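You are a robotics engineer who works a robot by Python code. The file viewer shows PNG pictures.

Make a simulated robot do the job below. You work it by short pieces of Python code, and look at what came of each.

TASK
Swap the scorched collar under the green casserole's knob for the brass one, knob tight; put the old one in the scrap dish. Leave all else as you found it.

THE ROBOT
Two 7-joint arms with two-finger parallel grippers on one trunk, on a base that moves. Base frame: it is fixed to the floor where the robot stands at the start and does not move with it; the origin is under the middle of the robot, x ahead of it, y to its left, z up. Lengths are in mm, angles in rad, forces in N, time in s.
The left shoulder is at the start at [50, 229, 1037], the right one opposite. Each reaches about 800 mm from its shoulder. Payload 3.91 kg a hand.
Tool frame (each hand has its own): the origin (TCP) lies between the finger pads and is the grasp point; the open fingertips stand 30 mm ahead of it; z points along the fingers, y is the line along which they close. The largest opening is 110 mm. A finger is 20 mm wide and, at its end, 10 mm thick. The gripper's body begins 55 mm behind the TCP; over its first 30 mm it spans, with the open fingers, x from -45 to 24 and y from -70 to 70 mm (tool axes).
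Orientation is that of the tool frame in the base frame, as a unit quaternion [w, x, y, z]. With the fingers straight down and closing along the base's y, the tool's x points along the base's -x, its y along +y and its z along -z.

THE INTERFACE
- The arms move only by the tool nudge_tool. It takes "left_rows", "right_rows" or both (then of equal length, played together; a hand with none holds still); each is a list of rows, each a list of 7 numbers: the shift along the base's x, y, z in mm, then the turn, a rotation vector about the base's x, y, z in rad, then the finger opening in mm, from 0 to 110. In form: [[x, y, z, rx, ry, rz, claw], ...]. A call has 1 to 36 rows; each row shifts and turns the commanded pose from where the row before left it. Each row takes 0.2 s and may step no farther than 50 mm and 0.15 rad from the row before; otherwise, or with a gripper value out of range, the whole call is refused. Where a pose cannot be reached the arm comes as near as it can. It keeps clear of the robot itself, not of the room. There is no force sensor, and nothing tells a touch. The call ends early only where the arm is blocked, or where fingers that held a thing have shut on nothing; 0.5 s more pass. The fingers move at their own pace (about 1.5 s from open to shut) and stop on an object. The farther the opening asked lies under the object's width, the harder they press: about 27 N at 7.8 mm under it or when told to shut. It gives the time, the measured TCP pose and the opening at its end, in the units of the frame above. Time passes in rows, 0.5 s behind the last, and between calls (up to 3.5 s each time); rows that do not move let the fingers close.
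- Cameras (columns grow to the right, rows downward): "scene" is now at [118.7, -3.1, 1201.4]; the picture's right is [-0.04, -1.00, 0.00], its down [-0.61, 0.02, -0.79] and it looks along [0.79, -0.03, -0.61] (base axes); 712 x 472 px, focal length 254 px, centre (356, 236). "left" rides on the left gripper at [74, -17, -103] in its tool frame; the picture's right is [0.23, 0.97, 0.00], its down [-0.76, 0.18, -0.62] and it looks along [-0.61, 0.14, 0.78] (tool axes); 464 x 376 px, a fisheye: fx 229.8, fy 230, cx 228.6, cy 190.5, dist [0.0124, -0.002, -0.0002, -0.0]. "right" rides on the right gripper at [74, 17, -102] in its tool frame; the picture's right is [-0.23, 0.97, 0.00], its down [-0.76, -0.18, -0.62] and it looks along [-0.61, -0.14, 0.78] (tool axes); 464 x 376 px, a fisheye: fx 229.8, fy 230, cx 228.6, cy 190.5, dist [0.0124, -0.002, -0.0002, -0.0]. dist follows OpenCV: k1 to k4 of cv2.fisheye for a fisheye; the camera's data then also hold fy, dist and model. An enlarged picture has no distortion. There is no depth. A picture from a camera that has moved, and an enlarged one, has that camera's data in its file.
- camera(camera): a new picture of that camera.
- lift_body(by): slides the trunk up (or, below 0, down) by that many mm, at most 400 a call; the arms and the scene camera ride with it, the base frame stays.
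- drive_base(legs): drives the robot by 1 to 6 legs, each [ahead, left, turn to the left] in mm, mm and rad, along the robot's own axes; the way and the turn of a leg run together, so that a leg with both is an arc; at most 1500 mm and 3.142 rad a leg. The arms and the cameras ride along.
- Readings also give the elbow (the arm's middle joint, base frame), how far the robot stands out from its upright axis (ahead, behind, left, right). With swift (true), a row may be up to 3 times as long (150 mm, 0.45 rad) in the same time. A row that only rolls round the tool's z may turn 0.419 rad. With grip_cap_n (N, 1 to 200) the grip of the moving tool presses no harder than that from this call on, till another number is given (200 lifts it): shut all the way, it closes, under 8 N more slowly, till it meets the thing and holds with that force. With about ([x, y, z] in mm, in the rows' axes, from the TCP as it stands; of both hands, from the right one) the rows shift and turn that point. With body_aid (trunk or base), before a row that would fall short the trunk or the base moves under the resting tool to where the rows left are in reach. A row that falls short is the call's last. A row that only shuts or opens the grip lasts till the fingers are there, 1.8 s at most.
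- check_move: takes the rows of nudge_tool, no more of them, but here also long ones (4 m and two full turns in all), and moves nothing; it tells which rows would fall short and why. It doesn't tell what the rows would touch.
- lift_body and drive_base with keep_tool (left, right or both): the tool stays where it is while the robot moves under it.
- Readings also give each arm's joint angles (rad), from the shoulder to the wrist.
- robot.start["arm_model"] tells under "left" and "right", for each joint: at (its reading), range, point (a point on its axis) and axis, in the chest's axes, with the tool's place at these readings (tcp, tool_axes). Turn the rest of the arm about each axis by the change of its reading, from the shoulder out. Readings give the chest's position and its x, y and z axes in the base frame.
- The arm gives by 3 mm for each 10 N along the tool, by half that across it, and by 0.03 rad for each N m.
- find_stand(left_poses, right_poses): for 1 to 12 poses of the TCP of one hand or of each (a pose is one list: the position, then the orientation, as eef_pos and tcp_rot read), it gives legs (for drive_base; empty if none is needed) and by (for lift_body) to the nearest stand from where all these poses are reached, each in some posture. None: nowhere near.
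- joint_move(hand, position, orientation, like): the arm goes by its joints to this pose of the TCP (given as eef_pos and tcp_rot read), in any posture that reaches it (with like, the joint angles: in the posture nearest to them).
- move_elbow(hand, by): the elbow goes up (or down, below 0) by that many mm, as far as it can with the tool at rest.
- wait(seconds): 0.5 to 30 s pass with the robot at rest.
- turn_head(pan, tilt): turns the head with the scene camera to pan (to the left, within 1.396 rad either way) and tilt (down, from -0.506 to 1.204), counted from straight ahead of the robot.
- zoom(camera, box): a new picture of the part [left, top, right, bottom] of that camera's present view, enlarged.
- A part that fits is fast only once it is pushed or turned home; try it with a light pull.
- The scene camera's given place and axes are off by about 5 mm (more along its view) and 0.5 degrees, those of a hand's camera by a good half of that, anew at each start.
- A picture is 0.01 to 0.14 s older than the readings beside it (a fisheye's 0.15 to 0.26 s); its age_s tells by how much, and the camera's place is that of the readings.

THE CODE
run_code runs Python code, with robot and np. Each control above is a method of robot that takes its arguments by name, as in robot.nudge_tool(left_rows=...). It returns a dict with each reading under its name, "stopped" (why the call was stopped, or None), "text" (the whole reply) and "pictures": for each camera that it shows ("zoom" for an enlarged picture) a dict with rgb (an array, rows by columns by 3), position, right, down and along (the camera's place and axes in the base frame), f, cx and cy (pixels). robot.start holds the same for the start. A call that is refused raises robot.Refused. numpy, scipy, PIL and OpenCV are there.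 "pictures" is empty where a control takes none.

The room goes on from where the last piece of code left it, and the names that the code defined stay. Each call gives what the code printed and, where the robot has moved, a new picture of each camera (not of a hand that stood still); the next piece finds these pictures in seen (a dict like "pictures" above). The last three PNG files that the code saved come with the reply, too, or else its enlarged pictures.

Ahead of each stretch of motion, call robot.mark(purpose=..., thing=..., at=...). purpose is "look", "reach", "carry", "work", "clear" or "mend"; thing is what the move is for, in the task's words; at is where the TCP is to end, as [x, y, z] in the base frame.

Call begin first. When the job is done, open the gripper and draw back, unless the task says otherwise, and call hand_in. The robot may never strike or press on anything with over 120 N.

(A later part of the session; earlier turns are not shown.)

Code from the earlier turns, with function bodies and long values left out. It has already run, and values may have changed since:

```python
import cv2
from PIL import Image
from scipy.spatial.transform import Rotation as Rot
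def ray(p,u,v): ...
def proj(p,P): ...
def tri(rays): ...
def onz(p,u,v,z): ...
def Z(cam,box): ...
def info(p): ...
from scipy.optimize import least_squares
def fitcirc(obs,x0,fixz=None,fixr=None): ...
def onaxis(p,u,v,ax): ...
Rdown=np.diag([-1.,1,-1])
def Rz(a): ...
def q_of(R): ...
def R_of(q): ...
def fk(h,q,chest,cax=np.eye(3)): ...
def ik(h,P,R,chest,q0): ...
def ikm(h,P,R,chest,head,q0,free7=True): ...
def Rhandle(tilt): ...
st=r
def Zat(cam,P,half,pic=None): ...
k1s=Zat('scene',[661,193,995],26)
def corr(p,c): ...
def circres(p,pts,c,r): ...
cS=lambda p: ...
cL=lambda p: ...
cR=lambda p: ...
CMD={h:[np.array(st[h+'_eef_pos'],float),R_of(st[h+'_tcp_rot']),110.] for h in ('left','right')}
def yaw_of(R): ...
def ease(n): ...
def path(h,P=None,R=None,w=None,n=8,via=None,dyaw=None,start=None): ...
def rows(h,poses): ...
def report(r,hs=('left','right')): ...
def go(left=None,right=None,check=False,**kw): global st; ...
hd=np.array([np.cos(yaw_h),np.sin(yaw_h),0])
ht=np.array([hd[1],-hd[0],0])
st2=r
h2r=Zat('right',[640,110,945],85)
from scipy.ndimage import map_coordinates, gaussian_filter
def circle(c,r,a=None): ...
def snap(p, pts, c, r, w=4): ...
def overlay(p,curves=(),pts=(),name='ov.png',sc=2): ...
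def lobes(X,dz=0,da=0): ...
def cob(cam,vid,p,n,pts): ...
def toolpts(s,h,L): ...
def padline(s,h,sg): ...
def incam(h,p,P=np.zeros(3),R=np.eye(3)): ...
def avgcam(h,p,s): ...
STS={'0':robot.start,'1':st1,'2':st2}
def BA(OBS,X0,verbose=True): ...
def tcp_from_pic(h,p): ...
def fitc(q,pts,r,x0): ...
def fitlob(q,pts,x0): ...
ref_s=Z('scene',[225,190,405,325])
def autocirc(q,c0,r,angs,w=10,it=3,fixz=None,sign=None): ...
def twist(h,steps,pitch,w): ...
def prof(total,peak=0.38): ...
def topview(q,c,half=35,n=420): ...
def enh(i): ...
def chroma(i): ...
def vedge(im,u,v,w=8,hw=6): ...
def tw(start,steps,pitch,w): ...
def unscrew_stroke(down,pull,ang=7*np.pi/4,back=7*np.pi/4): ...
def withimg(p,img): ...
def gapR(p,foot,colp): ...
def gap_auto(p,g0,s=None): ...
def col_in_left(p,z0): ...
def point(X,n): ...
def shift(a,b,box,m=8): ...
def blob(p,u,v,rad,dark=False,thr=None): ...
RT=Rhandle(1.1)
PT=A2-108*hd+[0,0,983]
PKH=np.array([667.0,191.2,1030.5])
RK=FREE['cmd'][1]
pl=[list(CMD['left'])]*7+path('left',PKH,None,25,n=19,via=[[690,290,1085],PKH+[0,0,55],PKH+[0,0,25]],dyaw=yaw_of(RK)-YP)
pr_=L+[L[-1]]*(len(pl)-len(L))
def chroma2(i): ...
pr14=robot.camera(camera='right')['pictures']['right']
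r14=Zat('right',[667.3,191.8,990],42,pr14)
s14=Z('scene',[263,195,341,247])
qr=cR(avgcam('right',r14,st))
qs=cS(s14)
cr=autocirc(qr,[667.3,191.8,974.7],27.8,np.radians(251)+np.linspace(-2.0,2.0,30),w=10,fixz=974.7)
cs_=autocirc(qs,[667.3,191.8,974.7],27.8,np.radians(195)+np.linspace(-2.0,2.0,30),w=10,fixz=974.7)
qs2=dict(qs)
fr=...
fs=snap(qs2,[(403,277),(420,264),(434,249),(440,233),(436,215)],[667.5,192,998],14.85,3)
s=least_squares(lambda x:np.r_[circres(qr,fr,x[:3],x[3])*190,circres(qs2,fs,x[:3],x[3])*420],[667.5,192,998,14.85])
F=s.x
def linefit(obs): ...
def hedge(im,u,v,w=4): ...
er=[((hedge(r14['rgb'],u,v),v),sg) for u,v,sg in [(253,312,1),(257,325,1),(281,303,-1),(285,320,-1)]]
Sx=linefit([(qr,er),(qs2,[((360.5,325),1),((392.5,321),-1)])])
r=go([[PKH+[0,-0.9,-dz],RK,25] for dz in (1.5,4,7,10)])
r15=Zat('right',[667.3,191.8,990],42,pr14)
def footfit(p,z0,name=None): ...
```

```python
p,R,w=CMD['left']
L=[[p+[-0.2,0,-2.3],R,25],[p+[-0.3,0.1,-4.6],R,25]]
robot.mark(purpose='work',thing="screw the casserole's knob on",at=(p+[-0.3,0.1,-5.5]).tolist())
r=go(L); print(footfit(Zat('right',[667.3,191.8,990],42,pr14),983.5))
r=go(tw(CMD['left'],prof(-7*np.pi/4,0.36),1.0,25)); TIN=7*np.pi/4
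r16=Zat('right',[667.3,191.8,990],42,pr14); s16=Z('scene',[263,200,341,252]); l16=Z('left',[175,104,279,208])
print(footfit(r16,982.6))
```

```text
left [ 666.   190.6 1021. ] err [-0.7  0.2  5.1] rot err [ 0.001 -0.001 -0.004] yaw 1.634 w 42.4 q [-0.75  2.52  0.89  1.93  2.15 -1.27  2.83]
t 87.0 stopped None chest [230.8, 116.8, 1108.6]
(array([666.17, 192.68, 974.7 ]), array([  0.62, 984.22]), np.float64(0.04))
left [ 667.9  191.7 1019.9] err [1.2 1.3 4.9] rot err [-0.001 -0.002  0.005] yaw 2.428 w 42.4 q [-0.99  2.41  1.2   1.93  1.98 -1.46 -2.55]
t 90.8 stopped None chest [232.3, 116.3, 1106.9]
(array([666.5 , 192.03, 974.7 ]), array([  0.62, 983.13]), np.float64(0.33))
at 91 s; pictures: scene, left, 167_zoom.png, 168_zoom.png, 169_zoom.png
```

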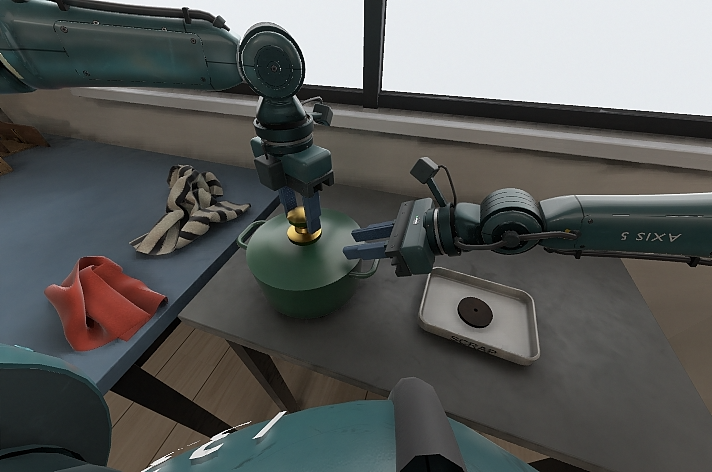

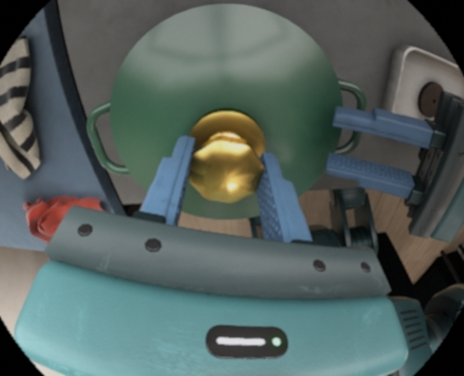

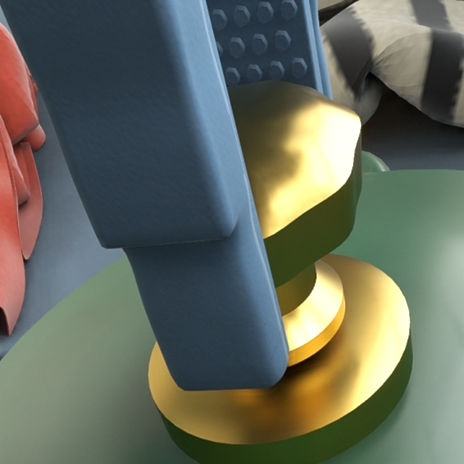

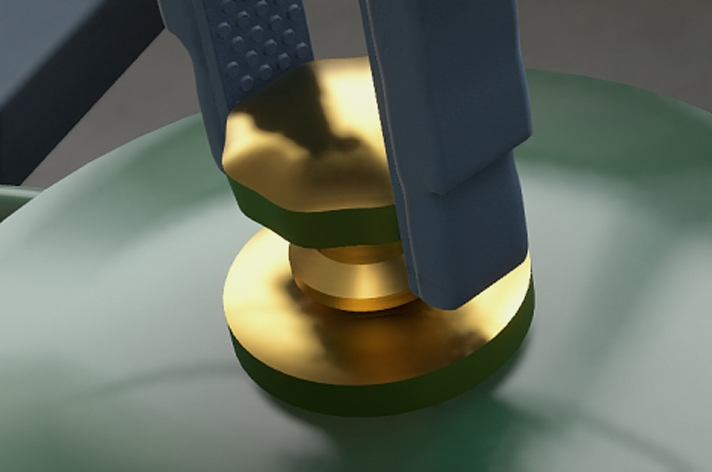

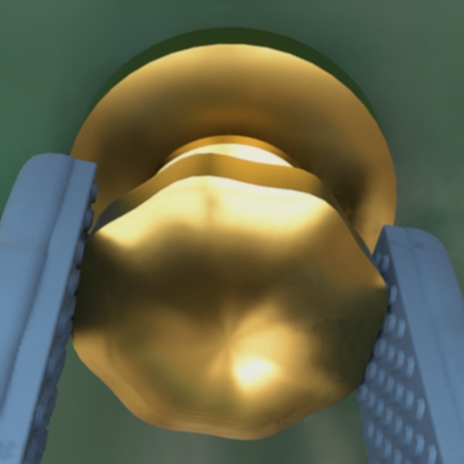

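```python
def screw_stroke(up,ang=7*np.pi/4,back=7*np.pi/4,dxy=(0,0)):
    p,R,w=CMD['left']; p=p+[dxy[0],dxy[1],up]
    L=([[p,R,25]] if (up or any(dxy)) else [])+[[p,R,58]]
    L+=tw(L[-1],prof(back,0.40),0,58)
    L+=[[L[-1][0],L[-1][1],25]]
    if ang: L+=tw(L[-1],prof(-ang,0.40),1.0,25)
    return L
for up,dxy in ((2.5,(0.4,0.6)),(0,(0,0))):
    pl=screw_stroke(up,dxy=dxy)
    robot.mark(purpose='work',thing="screw the casserole's knob on",at=pl[-1][0].tolist())
    r=go(pl); TIN+=7*np.pi/4
    r17=Zat('right',[667.3,191.8,990],42,pr14); ff=footfit(r17,984.2-TIN/2/np.pi); print(TIN/2/np.pi,ff)
    if r['stopped'] or abs(r['left_width']-42.4)>1: break
s17=Z('scene',[263,200,341,252]); l17=Z('left',[175,104,279,208])
```

```text
left [ 668.   191.3 1018.8] err [0.9 0.3 2.2] rot err [-0.002  0.001 -0.003] yaw 2.42 w 42.4 q [-1.    2.41  1.21  1.93  1.98 -1.46 -2.56]
t 98.7 stopped None chest [232.0, 114.8, 1107.1]
1.75 (array([666.53, 192.08, 974.7 ]), array([  0.69, 982.72]), np.float64(0.47))
left [ 668.4  191.5 1016.8] err [1.3 0.5 1. ] rot err [-0.002  0.001 -0.006] yaw 2.418 w 42.4 q [-1.    2.4   1.21  1.93  1.97 -1.46 -2.56]
t 106.5 stopped None chest [231.8, 114.5, 1107.0]
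2.625 (array([666.76, 192.47, 974.7 ]), array([  0.69, 981.53]), np.float64(0.27))
at 106 s; pictures: scene, left, 174_zoom.png, 175_zoom.png, 176_zoom.png
```

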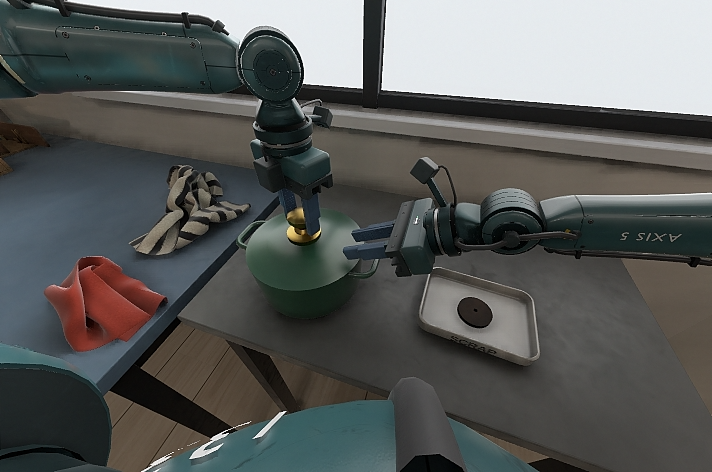

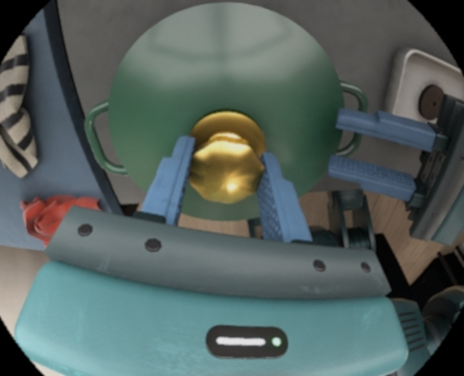

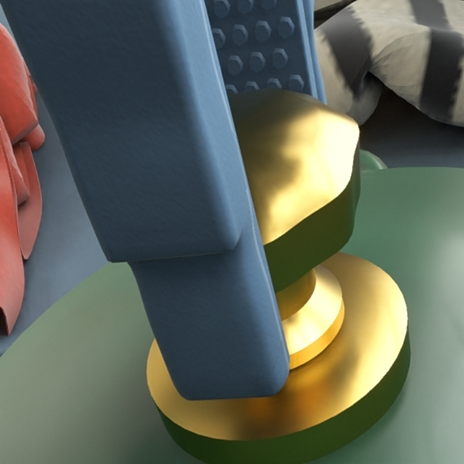

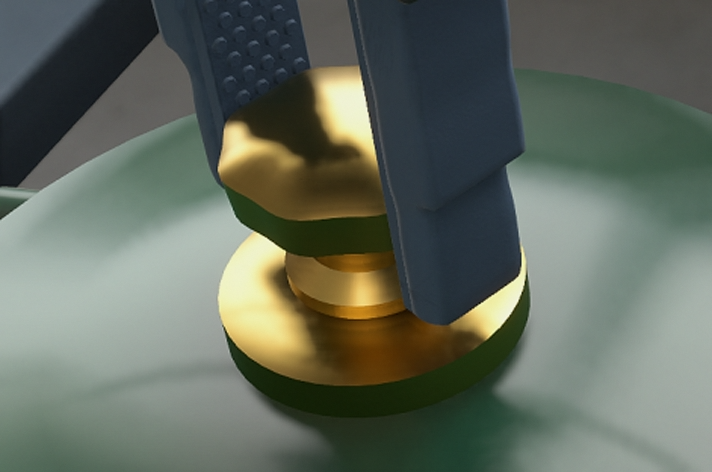

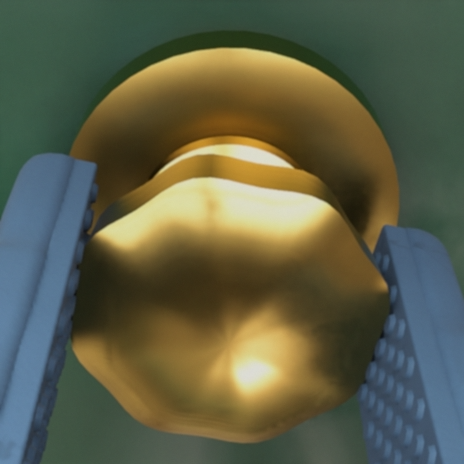

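```python
pl=screw_stroke(0)
PT2=PT-[0,0,11]
pr_=[list(CMD['right'])]*6+path('right',PT2,RT,30,n=6); pr_+=[pr_[-1]]*(len(pl)-len(pr_))
robot.mark(purpose='work',thing="screw the casserole's knob on, right hand steadying the lid",at=pl[-1][0].tolist())
r=go(pl,pr_); TIN+=7*np.pi/4
pr18=robot.camera(camera='right')['pictures']['right']
r18=Zat('right',[667.3,191.8,985],42,pr18); print(TIN/2/np.pi,footfit(r18,984.2-TIN/2/np.pi))
s18=Z('scene',[263,200,341,252]); s18b=Z('scene',[315,215,405,275]); print(tcp_from_pic('right',pr18)[0],tcp_from_pic('right',pr14)[0])
```

```text
left [ 668.3  192.7 1015.1] err [1.2 1.7 0.2] rot err [-0.003 -0.003 -0.003] yaw 2.42 w 42.4 q [-0.99  2.41  1.18  1.94  1.97 -1.44 -2.56]
right [631.1  89.1 972. ] err [-1.1 -0.6  0. ] rot err [ 0.002 -0.001  0.   ] yaw -1.901 w 30.4 q [ 1.71  0.62 -1.9   2.06 -1.45  0.2  -0.14]
t 114.1 stopped None chest [232.6, 115.6, 1108.2]
3.5 (array([666.31, 192.49, 974.7 ]), array([  0.63, 977.61]), np.float64(0.37))
[630.61297345  88.94064213 972.77826744] [629.82707607  89.96450415 981.13089193]
at 114 s; pictures: scene, right, 180_zoom.png, 181_zoom.png, 182_zoom.png
```

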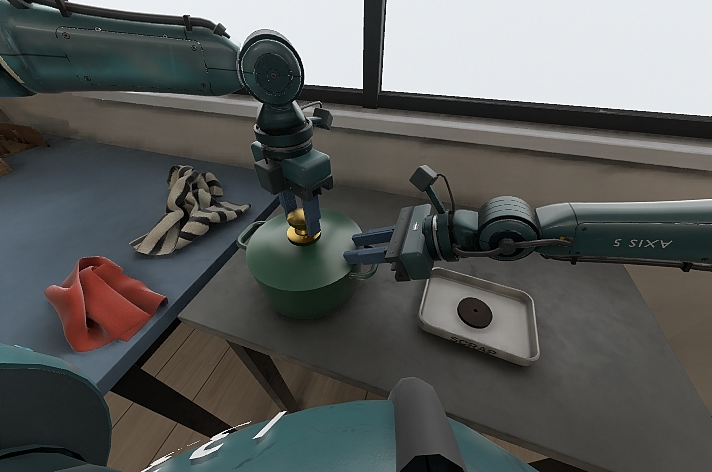

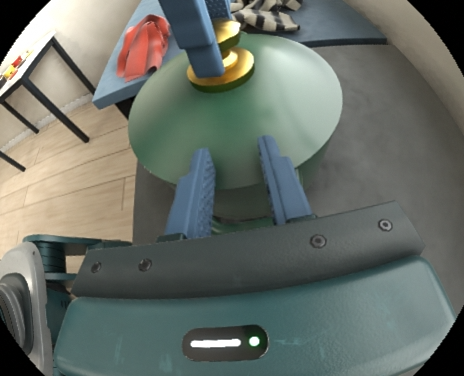

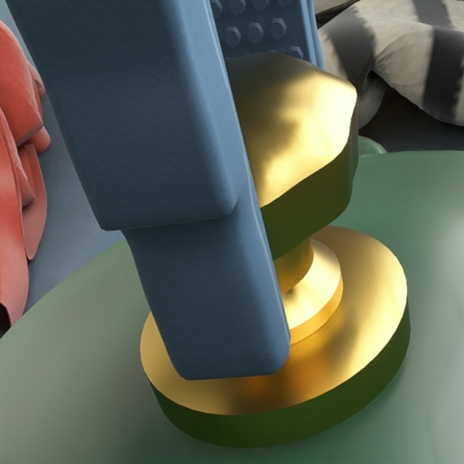

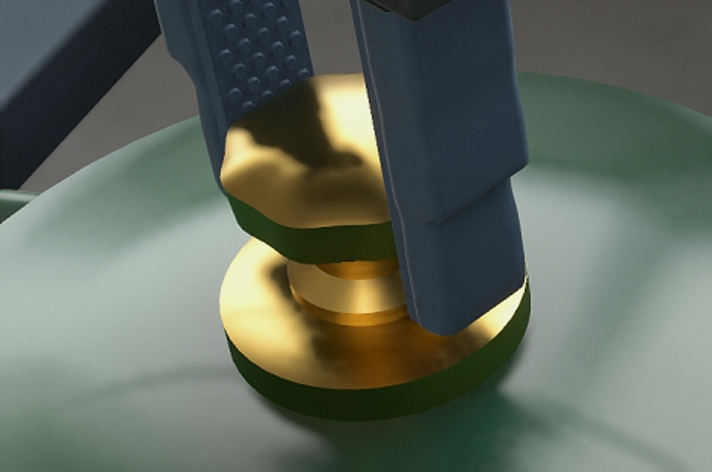

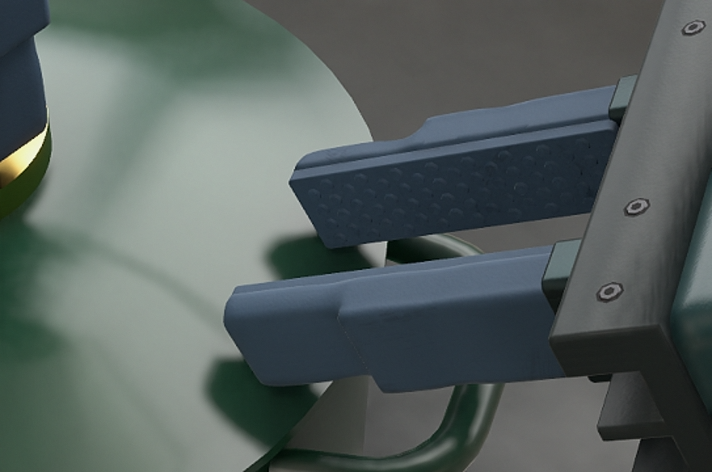

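```python
pl=screw_stroke(0,ang=np.pi)
PT3=PT2-[0,0,3.5]
pr_=[list(CMD['right'])]*6+path('right',PT3,RT,30,n=4); pr_+=[pr_[-1]]*(len(pl)-len(pr_))
robot.mark(purpose='work',thing="screw the casserole's knob tight, right hand steadying the lid",at=pl[-1][0].tolist())
r=go(pl,pr_); TIN+=np.pi
pr19=robot.camera(camera='right')['pictures']['right']
r19=Zat('right',[667.3,191.8,985],42,pr19); print(TIN/2/np.pi,footfit(r19,982))
r19b=Zat('right',[667.3,191.8,978],24,pr19); s19=Z('scene',[315,215,405,275]); print(tcp_from_pic('right',pr19)[0])
```

```text
left [ 667.3  192.8 1015.1] err [0.2 1.8 0.7] rot err [ 0.001  0.001 -0.001] yaw -1.504 w 42.4 q [-0.98  2.41  1.17  1.94  1.98 -1.44 -0.2 ]
right [630.6  89.  971.8] err [-1.6 -0.7  3.3] rot err [ 0.008 -0.004 -0.001] yaw -1.899 w 30.7 q [ 1.71  0.62 -1.9   2.06 -1.46  0.19 -0.14]
t 120.9 stopped None chest [230.9, 115.3, 1107.1]
4.0 (array([666.38, 192.49, 974.7 ]), array([  0.63, 980.06]), np.float64(0.03))
[630.21760785  88.84502762 972.62601715]
at 121 s; pictures: scene, left, 186_zoom.png, 187_zoom.png, 188_zoom.png
```

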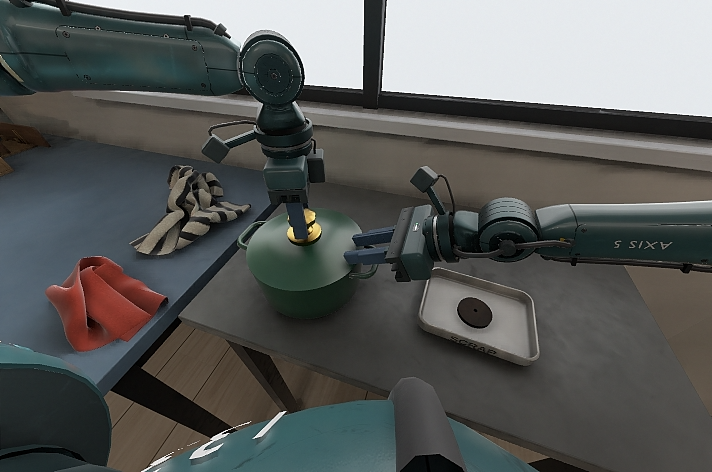

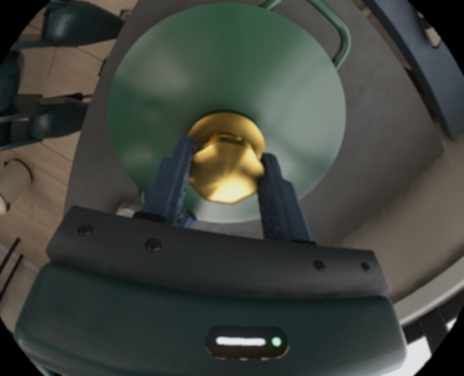

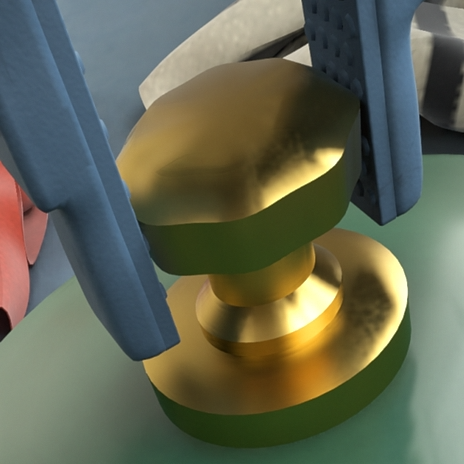

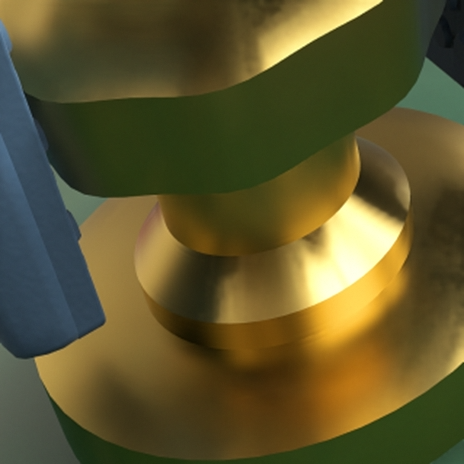

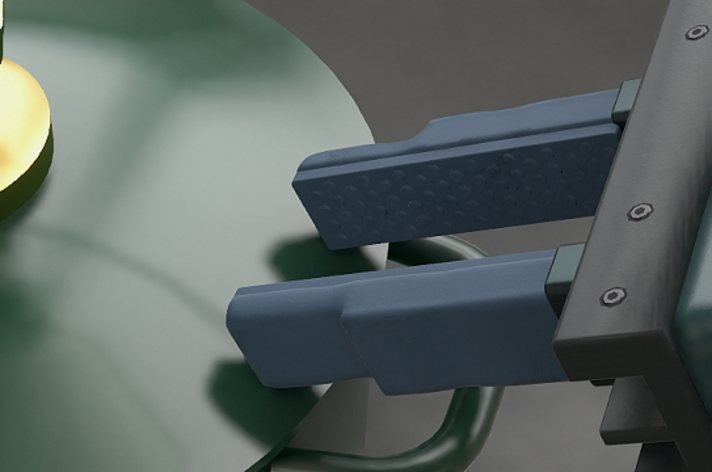

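```python
base_s19=Z('scene',[225,190,405,325]); l19=Z('left',[175,104,279,208])
LOG=[]
def creep(d,n=2):
    global TIN
    r=go(tw(CMD['left'],[-d/n]*n,1.0,25)); TIN+=d
    pz=Z('left',[175,104,279,208]); sz=Z('scene',[225,190,405,325])
    e1=Rot.from_matrix(R_of(r['left_tcp_rot'])@CMD['left'][1].T).as_rotvec()[2]; e2=Rot.from_matrix(tcp_from_pic('left',pz)[1]@CMD['left'][1].T).as_rotvec()[2]
    sh=shift(base_s19,sz,(78,140,112,215),12)
    print(round(TIN/2/np.pi,3),'lag',round(e1,4),round(e2,4),'w',r['left_width'],'right',r['right_eef_pos'],'handle shift',sh)
    LOG.append((TIN,pz,sz,r)); return (e1+e2)/2,r['left_width'],np.linalg.norm(sh[0]),r['stopped']
robot.mark(purpose='work',thing="screw the casserole's knob tight, right hand steadying the lid",at=CMD['left'][0].tolist())
for i in range(6):
    lag,w,sh,stp=creep(np.pi/8)
    if lag>0.007 or abs(w-42.4)>0.35 or sh>3 or stp: break
```

```text
left [ 667.5  192.5 1015. ] err [0.4 1.5 0.7] rot err [ 0.006 -0.001  0.014] yaw -1.882 w 42.4 q [-0.97  2.42  1.16  1.94  1.99 -1.43 -0.59]
t 121.6 stopped None chest [231.6, 116.0, 1107.3]
4.062 lag 0.0144 0.0146 w 42.4 right [630.6, 88.9, 971.8] handle shift (array([-0.6, -1.2]), 0.99)
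at 122 s; pictures: scene, left, 191_zoom.png, 193_zoom.png, 194_zoom.png
```

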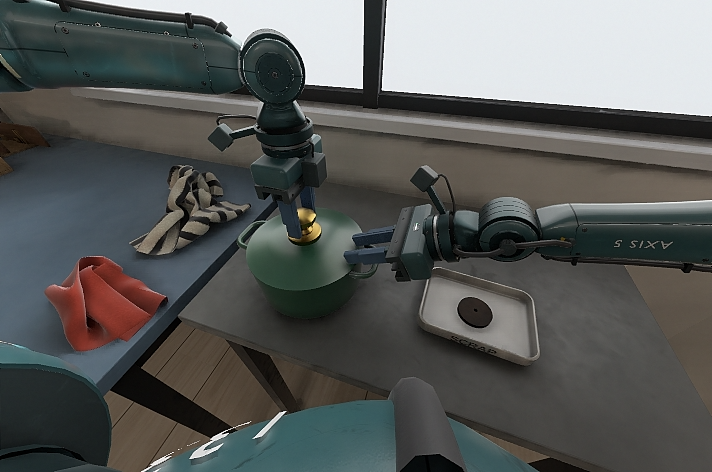

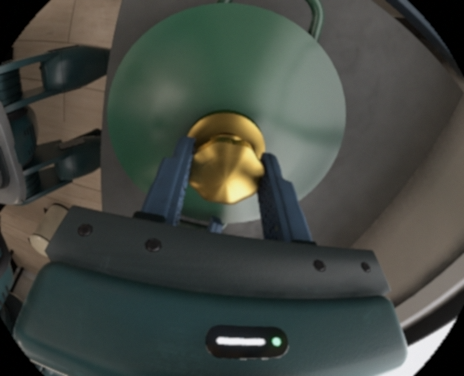

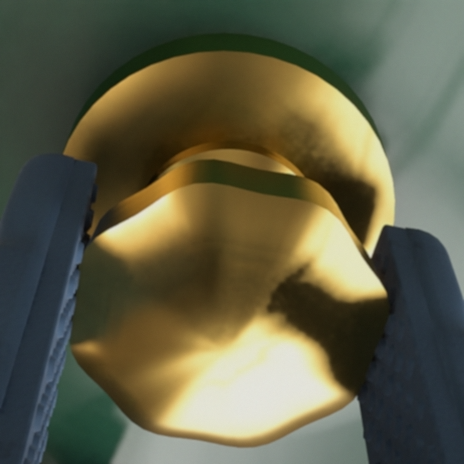

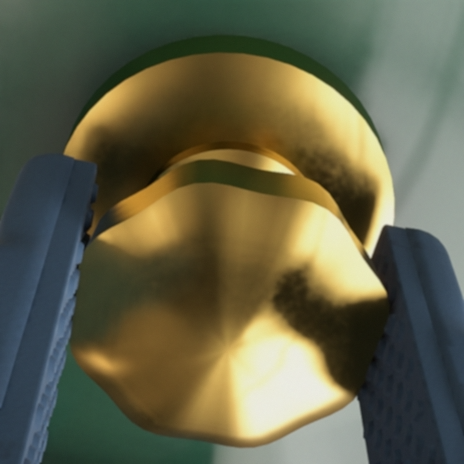

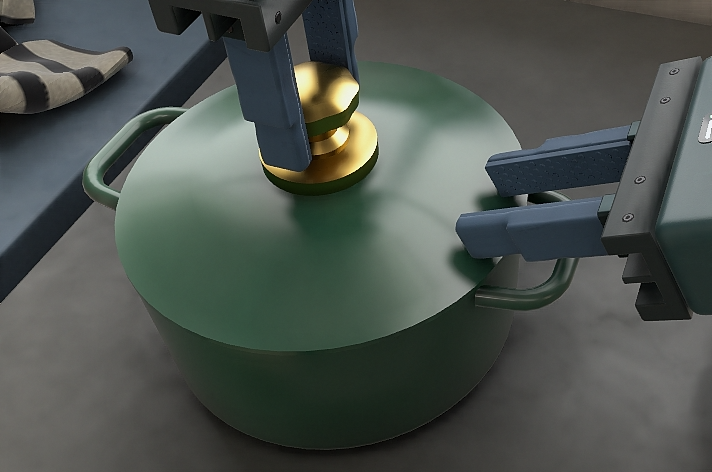

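```python
def rimphase(q,a0,a1,Ns=(48,),c=(667,192.2,947.9),r=100.7):
    a=np.radians(np.arange(a0,a1,0.4)); uv=proj(q,circle(c,r,a)); H,W=q['rgb'].shape[:2]
    ok=(uv[:,0]>8)&(uv[:,0]<W-8)&(uv[:,1]>8)&(uv[:,1]<H-8); a=a[ok]
    im=gaussian_filter(np.sqrt(q['rgb'].astype(float)),(0.8,0.8,0)).sum(2); rs=np.arange(-4,4,0.05); e=[]
    for t in a:
        L=proj(q,np.array(c)+np.outer(r+rs,[np.cos(t),np.sin(t),0])); g=np.gradient(gaussian_filter(map_coordinates(im,[L[:,1],L[:,0]],order=1,mode='nearest'),4)); e.append(rs[np.argmin(g)])
    e=np.array(e); x=(a-a.mean())/np.ptp(a); out={}
    for N in Ns:
        M=np.c_[np.cos(N*a),np.sin(N*a),np.vander(x,6)]; k=np.linalg.lstsq(M,e,rcond=None)[0]
        out[N]=(round(float(np.hypot(k[0],k[1])),3),round(float(np.degrees(np.arctan2(k[1],k[0])/N)),2),round(float(np.std(e-M@k)),3))
    return out
print(rimphase(cS(LOG[-1][2]),150,225,Ns=(32,36,40,44,48,56,64)))
for p in (ref_s,base_s19,LOG[-1][2]): print(rimphase(cS(p),150,225))
def knobangle(p):
    q=cL(incam('left',p,np.zeros(3),Rdown)); a=np.radians(np.arange(-50,70,1.0)); rs=np.arange(18,26,0.05)
    im=gaussian_filter(q['rgb'].astype(float),(1,1,0)); im=(im[...,0]-im[...,1])/(im.sum(2)+20); e=[]
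    for t in a:
        L=proj(q,np.array([0,0,-9.7])+np.outer(rs,[np.cos(t),np.sin(t),0])); g=np.gradient(gaussian_filter(map_coordinates(im,[L[:,1],L[:,0]],order=1,mode='nearest'),3)); e.append(rs[np.argmin(g)])
    M=np.c_[np.cos(8*a),np.sin(8*a),np.cos(a),np.sin(a),a*0+1]; k=least_squares(lambda k:M@k-e,[0,0,0,0,22],loss='soft_l1',f_scale=0.15).x
    return round(float((np.arctan2(k[1],k[0])%(2*np.pi))/8-np.pi/8),3)
print(knobangle(l19),knobangle(LOG[-1][1]))
```

```text
{32: (0.007, 4.5, 0.081), 36: (0.007, 3.39, 0.081), 40: (0.017, 3.7, 0.08), 44: (0.013, 2.34, 0.08), 48: (0.012, -1.71, 0.081), 56: (0.062, 2.59, 0.068), 64: (0.011, -0.03, 0.081)}
{48: (0.008, 2.01, 0.085)}
{48: (0.029, -1.6, 0.076)}
{48: (0.012, -1.71, 0.081)}
0.001 0.008
at 122 s; pictures: none, as the robot has not moved
```

```python
for p in (ref_s,base_s19,LOG[-1][2]): print(rimphase(cS(p),150,225,(56,)))
def lidnow():
    z=Z('scene',[250,250,340,305]); return rimphase(cS(z),140,225,(56,))[56]
ph0=lidnow(); print('lid',ph0)
robot.mark(purpose='work',thing="screw the casserole's knob tight, right hand steadying the lid",at=CMD['left'][0].tolist())
lag,w,sh,stp=creep(0.06,1); print('lid',lidnow(),'knob in hand',knobangle(LOG[-1][1]))
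```

```text
{56: (0.076, 0.27, 0.067)}
{56: (0.055, 2.64, 0.069)}
{56: (0.062, 2.59, 0.068)}
lid (0.066, 2.63, 0.025)
left [ 665.8  191.5 1015.9] err [-1.3  0.5  1.6] rot err [-0.003 -0.002  0.01 ] yaw -1.946 w 42.4 q [-0.97  2.41  1.16  1.94  1.98 -1.43 -0.64]
t 122.1 stopped None chest [231.9, 115.7, 1107.3]
4.072 lag 0.01 0.0139 w 42.4 right [630.7, 88.9, 971.8] handle shift (array([-1.6, -0.8]), 0.99)
lid (0.061, 2.6, 0.027) knob in hand 0.057
at 122 s; pictures: scene, left, 198_zoom.png, 199_zoom.png, 200_zoom.png
```

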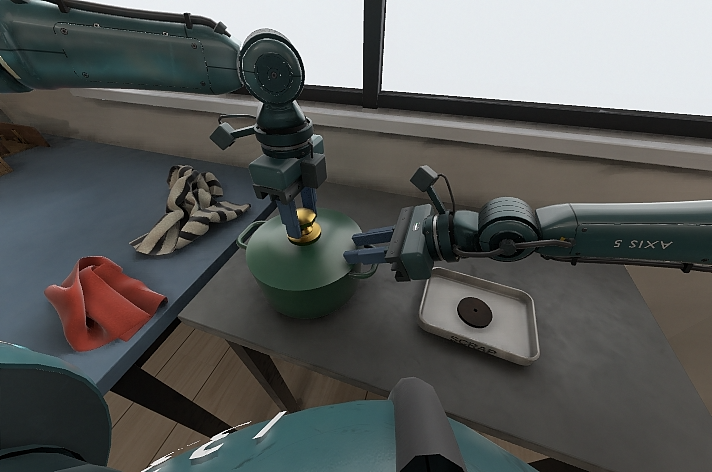

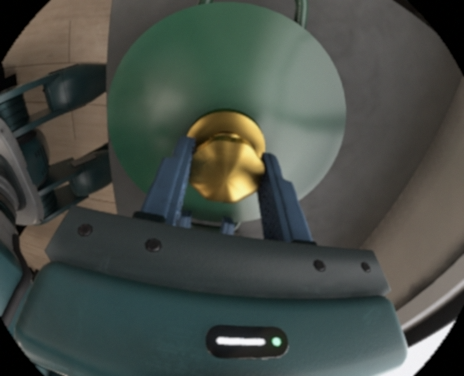

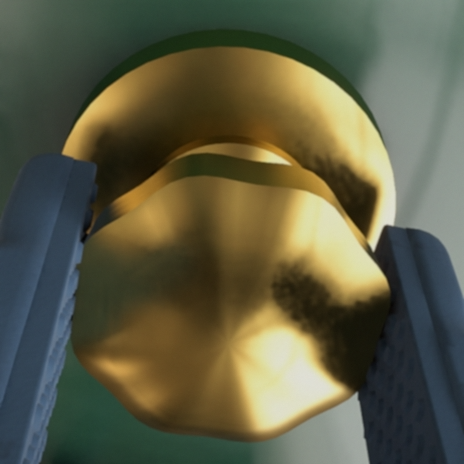

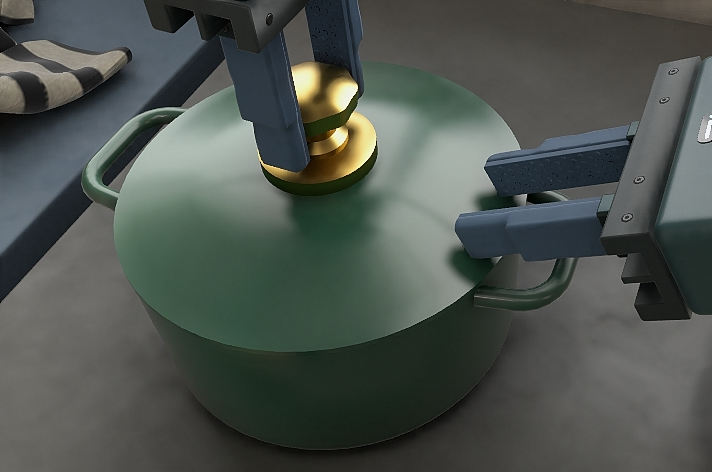

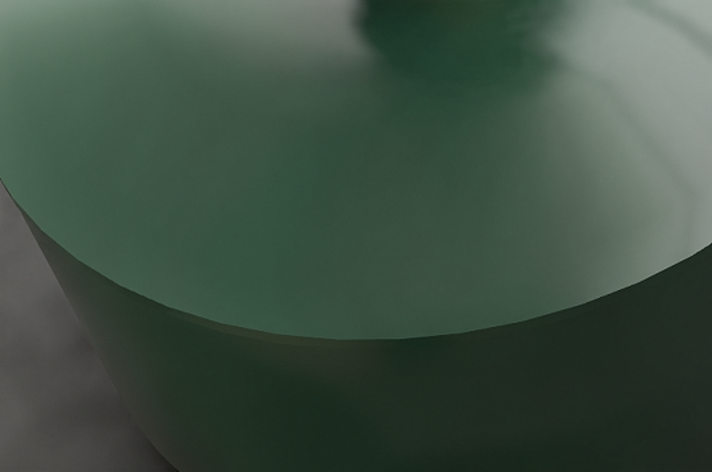

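```python
robot.mark(purpose='work',thing="screw the casserole's knob tight, right hand steadying the lid",at=CMD['left'][0].tolist())
lag,w,sh,stp=creep(0.13,2); print('lid',lidnow(),'knob in hand',knobangle(LOG[-1][1]))
for t,pz,sz,r in LOG: print(round(yaw_of(R_of(r['left_tcp_rot']))+knobangle(pz),3))
r20=Zat('right',[667.3,191.8,985],42,pr19); print(footfit(r20,982))
```

```text
left [ 665.9  192.  1015.8] err [-1.2  1.   1.5] rot err [-0.006 -0.006  0.011] yaw -2.076 w 42.1 q [-0.98  2.41  1.17  1.94  1.98 -1.43 -0.77]
t 122.8 stopped None chest [232.4, 115.1, 1105.9]
4.093 lag 0.0107 0.0114 w 42.1 right [630.9, 88.9, 971.8] handle shift (array([-2. , -0.8]), 0.99)
lid (0.066, 2.61, 0.025) knob in hand 0.162
-1.874
-1.889
-1.914
(array([666.73, 192.54, 974.7 ]), array([  0.7 , 980.04]), np.float64(0.06))
at 123 s; pictures: scene, left, 204_zoom.png, 205_zoom.png, 206_zoom.png
```

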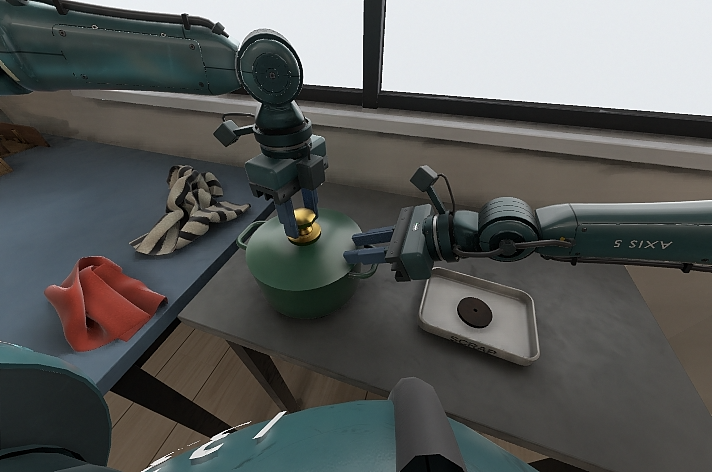

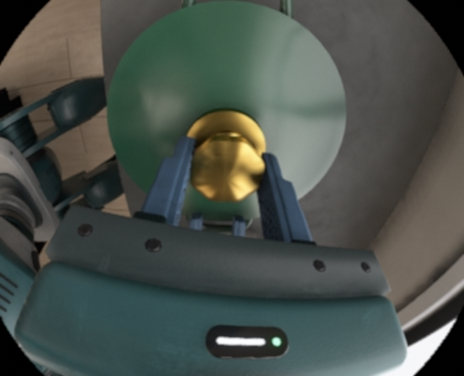

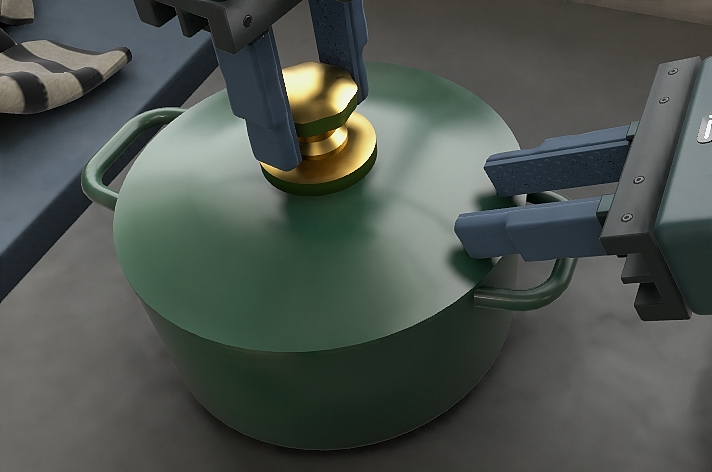

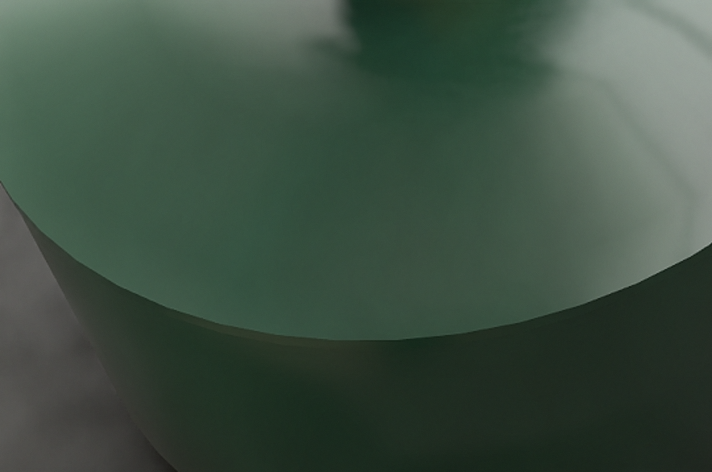

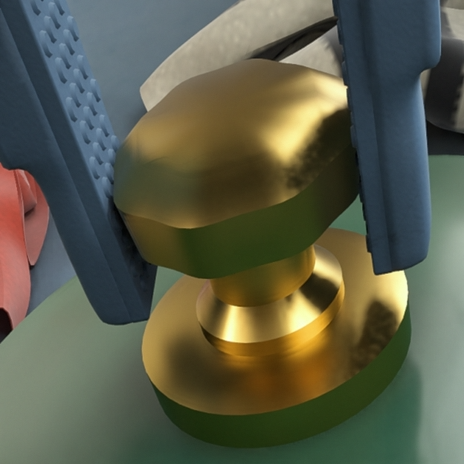

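```python
st_now=st; st=st2; print('start',footfit(h2r,981.5,'a.png')); st=st_now
print('now',footfit(r20,982))
s20=Z('scene',[263,200,341,252])
ims=[cv2.resize(l[2]['rgb'][50:205,250:390],None,fx=3,fy=3,interpolation=cv2.INTER_CUBIC) for l in LOG]
Image.fromarray(np.hstack(ims)).save('b.png')
for l in LOG[1:]: print('knob',shift(LOG[0][2],l[2],(315,100,365,140),6),'collar',shift(LOG[0][2],l[2],(310,150,385,200),6))
Image.fromarray(np.vstack([k1s['rgb'],s20['rgb']])).save('c.png')
```

```text
start (array([667.28, 192.84, 974.7 ]), array([ -0.05, 979.67]), np.float64(0.01))
now (array([666.73, 192.54, 974.7 ]), array([  0.7 , 980.04]), np.float64(0.06))
knob (array([-1.,  0.]), 0.97) collar (array([-1. ,  0.2]), 0.99)
knob (array([-1.6,  0.4]), 0.91) collar (array([-1.4,  0.4]), 0.97)
at 123 s; pictures: a.png, b.png, c.png
```

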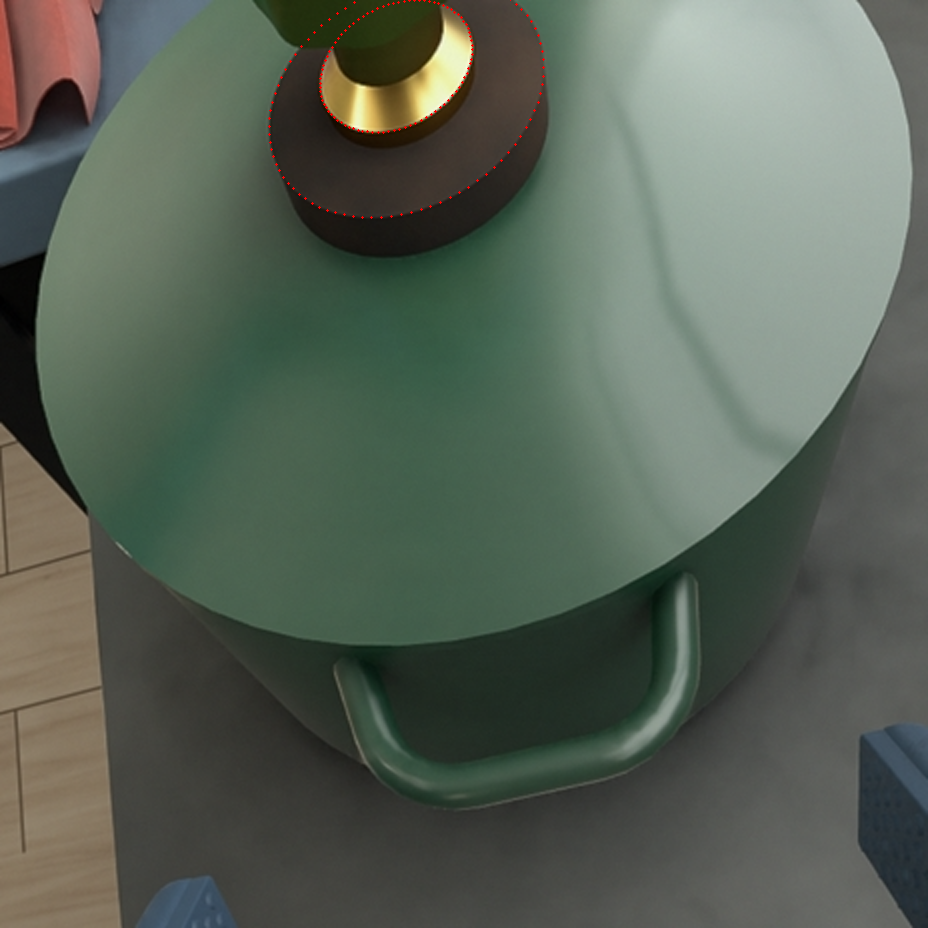

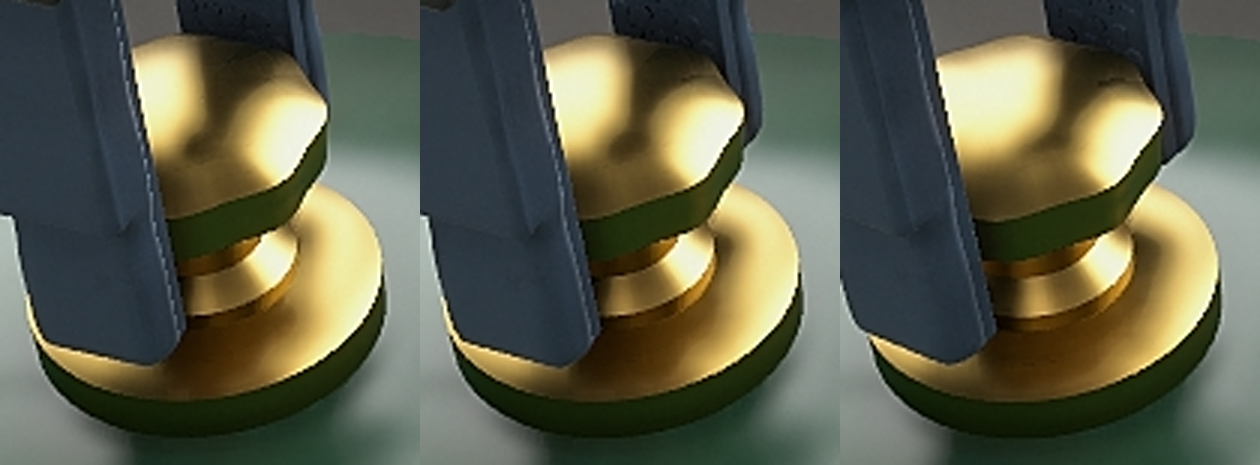

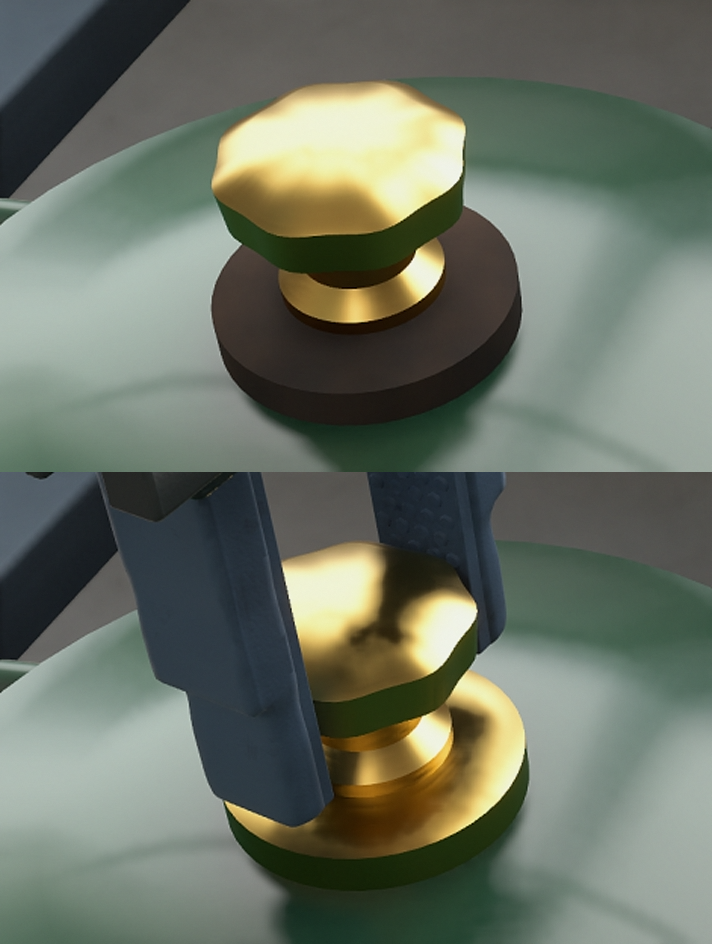

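```python
p,R,w=CMD['left']
pl=[[p,R,72],[p,R,72]]+path('left',[655,275,1115],R,90,n=8,via=[p+[0,0,60],p+[0,10,90]],start=[p,R,72])
pr_=[list(CMD['right'])]*3+path('right',PT3-75*hd+[0,0,60],RT,90,n=7,via=[PT3+[0,0,35]])
for x in pr_[3:5]: x[2]=30
c=robot.check_move(left_rows=rows('left',pl),right_rows=rows('right',pr_)); print(c['text'])
if 'every row is in reach' in c['text']:
    robot.mark(purpose='clear',thing="the casserole's knob and lid",at=[655,275,1115])
    r=go(pl,pr_)
    f1=Z('scene',[263,200,341,252]); f2=Z('scene',[225,190,405,325]); f3=Z('scene',[410,255,560,370])
    print(rimphase(cS(f2),150,225,(56,)),shift(ref_s,f2,(78,140,112,215),12),shift(ref_s,f2,(20,50,130,115),12))
```

```text
every row is in reach
left [ 656.4  276.9 1118.6] err [1.4 1.9 3.6] rot err [-0.001  0.002  0.001] yaw -2.085 w 90.4 q [-0.72  2.21  1.18  1.9   2.13 -1.72 -0.97]
right [ 606.4   20.5 1031.3] err [-1.5  1.8  2.8] rot err [-0.001  0.001  0.001] yaw -1.901 w 90.2 q [ 1.68  0.92 -1.66  2.18 -1.13  0.47 -0.44]
t 125.8 stopped None chest [232.4, 115.4, 1106.3]
{56: (0.068, 2.43, 0.066)} (array([-1.2,  0.8]), 0.97) (array([0. , 0.6]), 0.99)
at 126 s; pictures: scene, right, left, 211_zoom.png, 212_zoom.png, 213_zoom.png
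```

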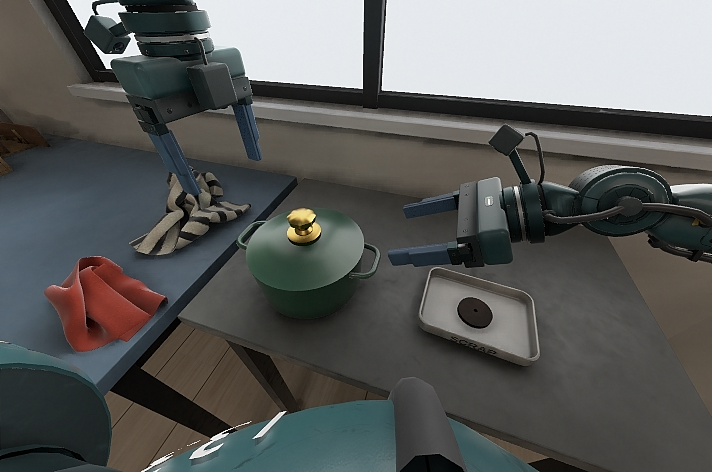

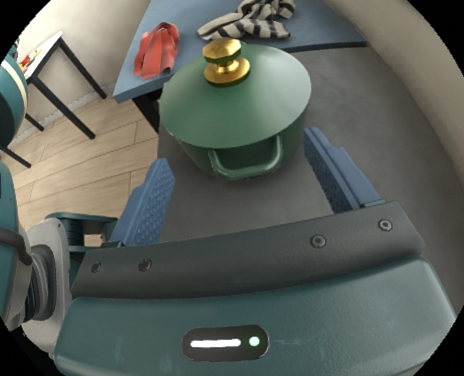

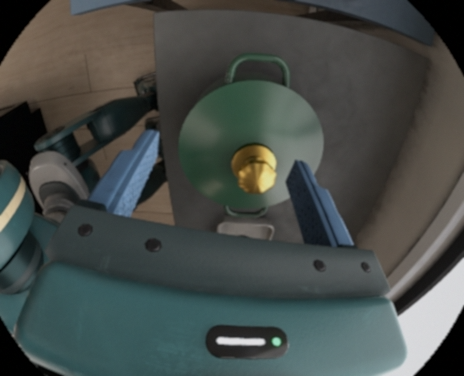

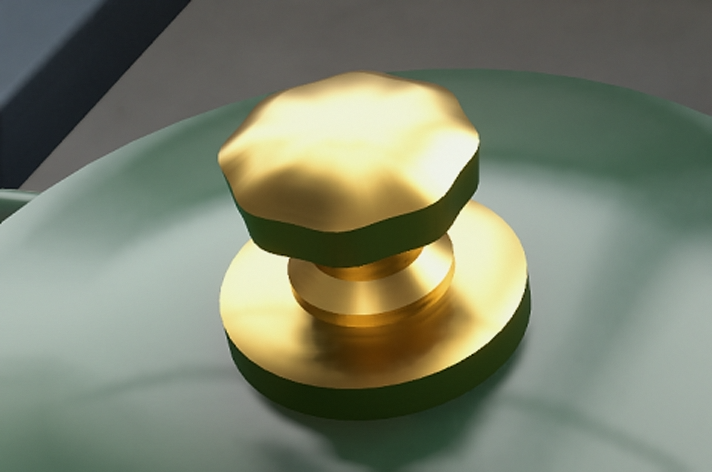

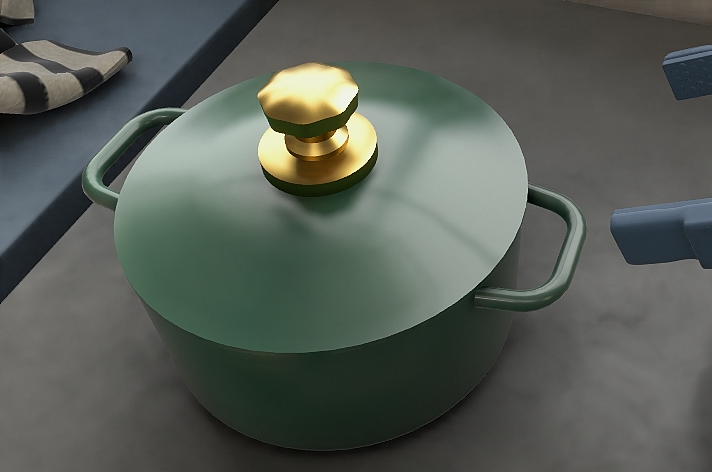

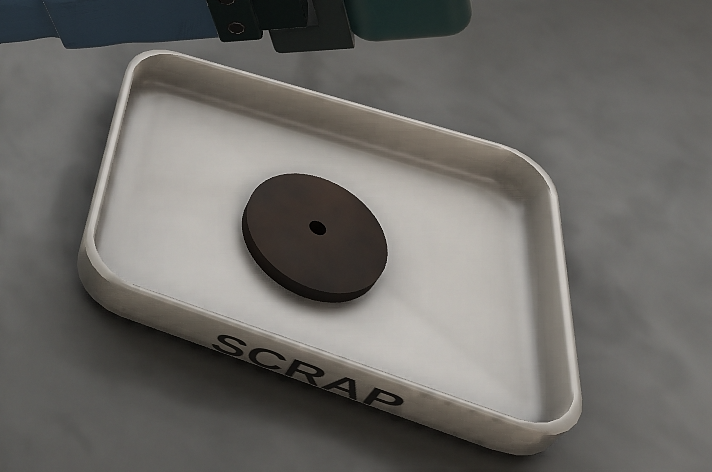

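Request:
hand_in()

```text
Handed in.
```

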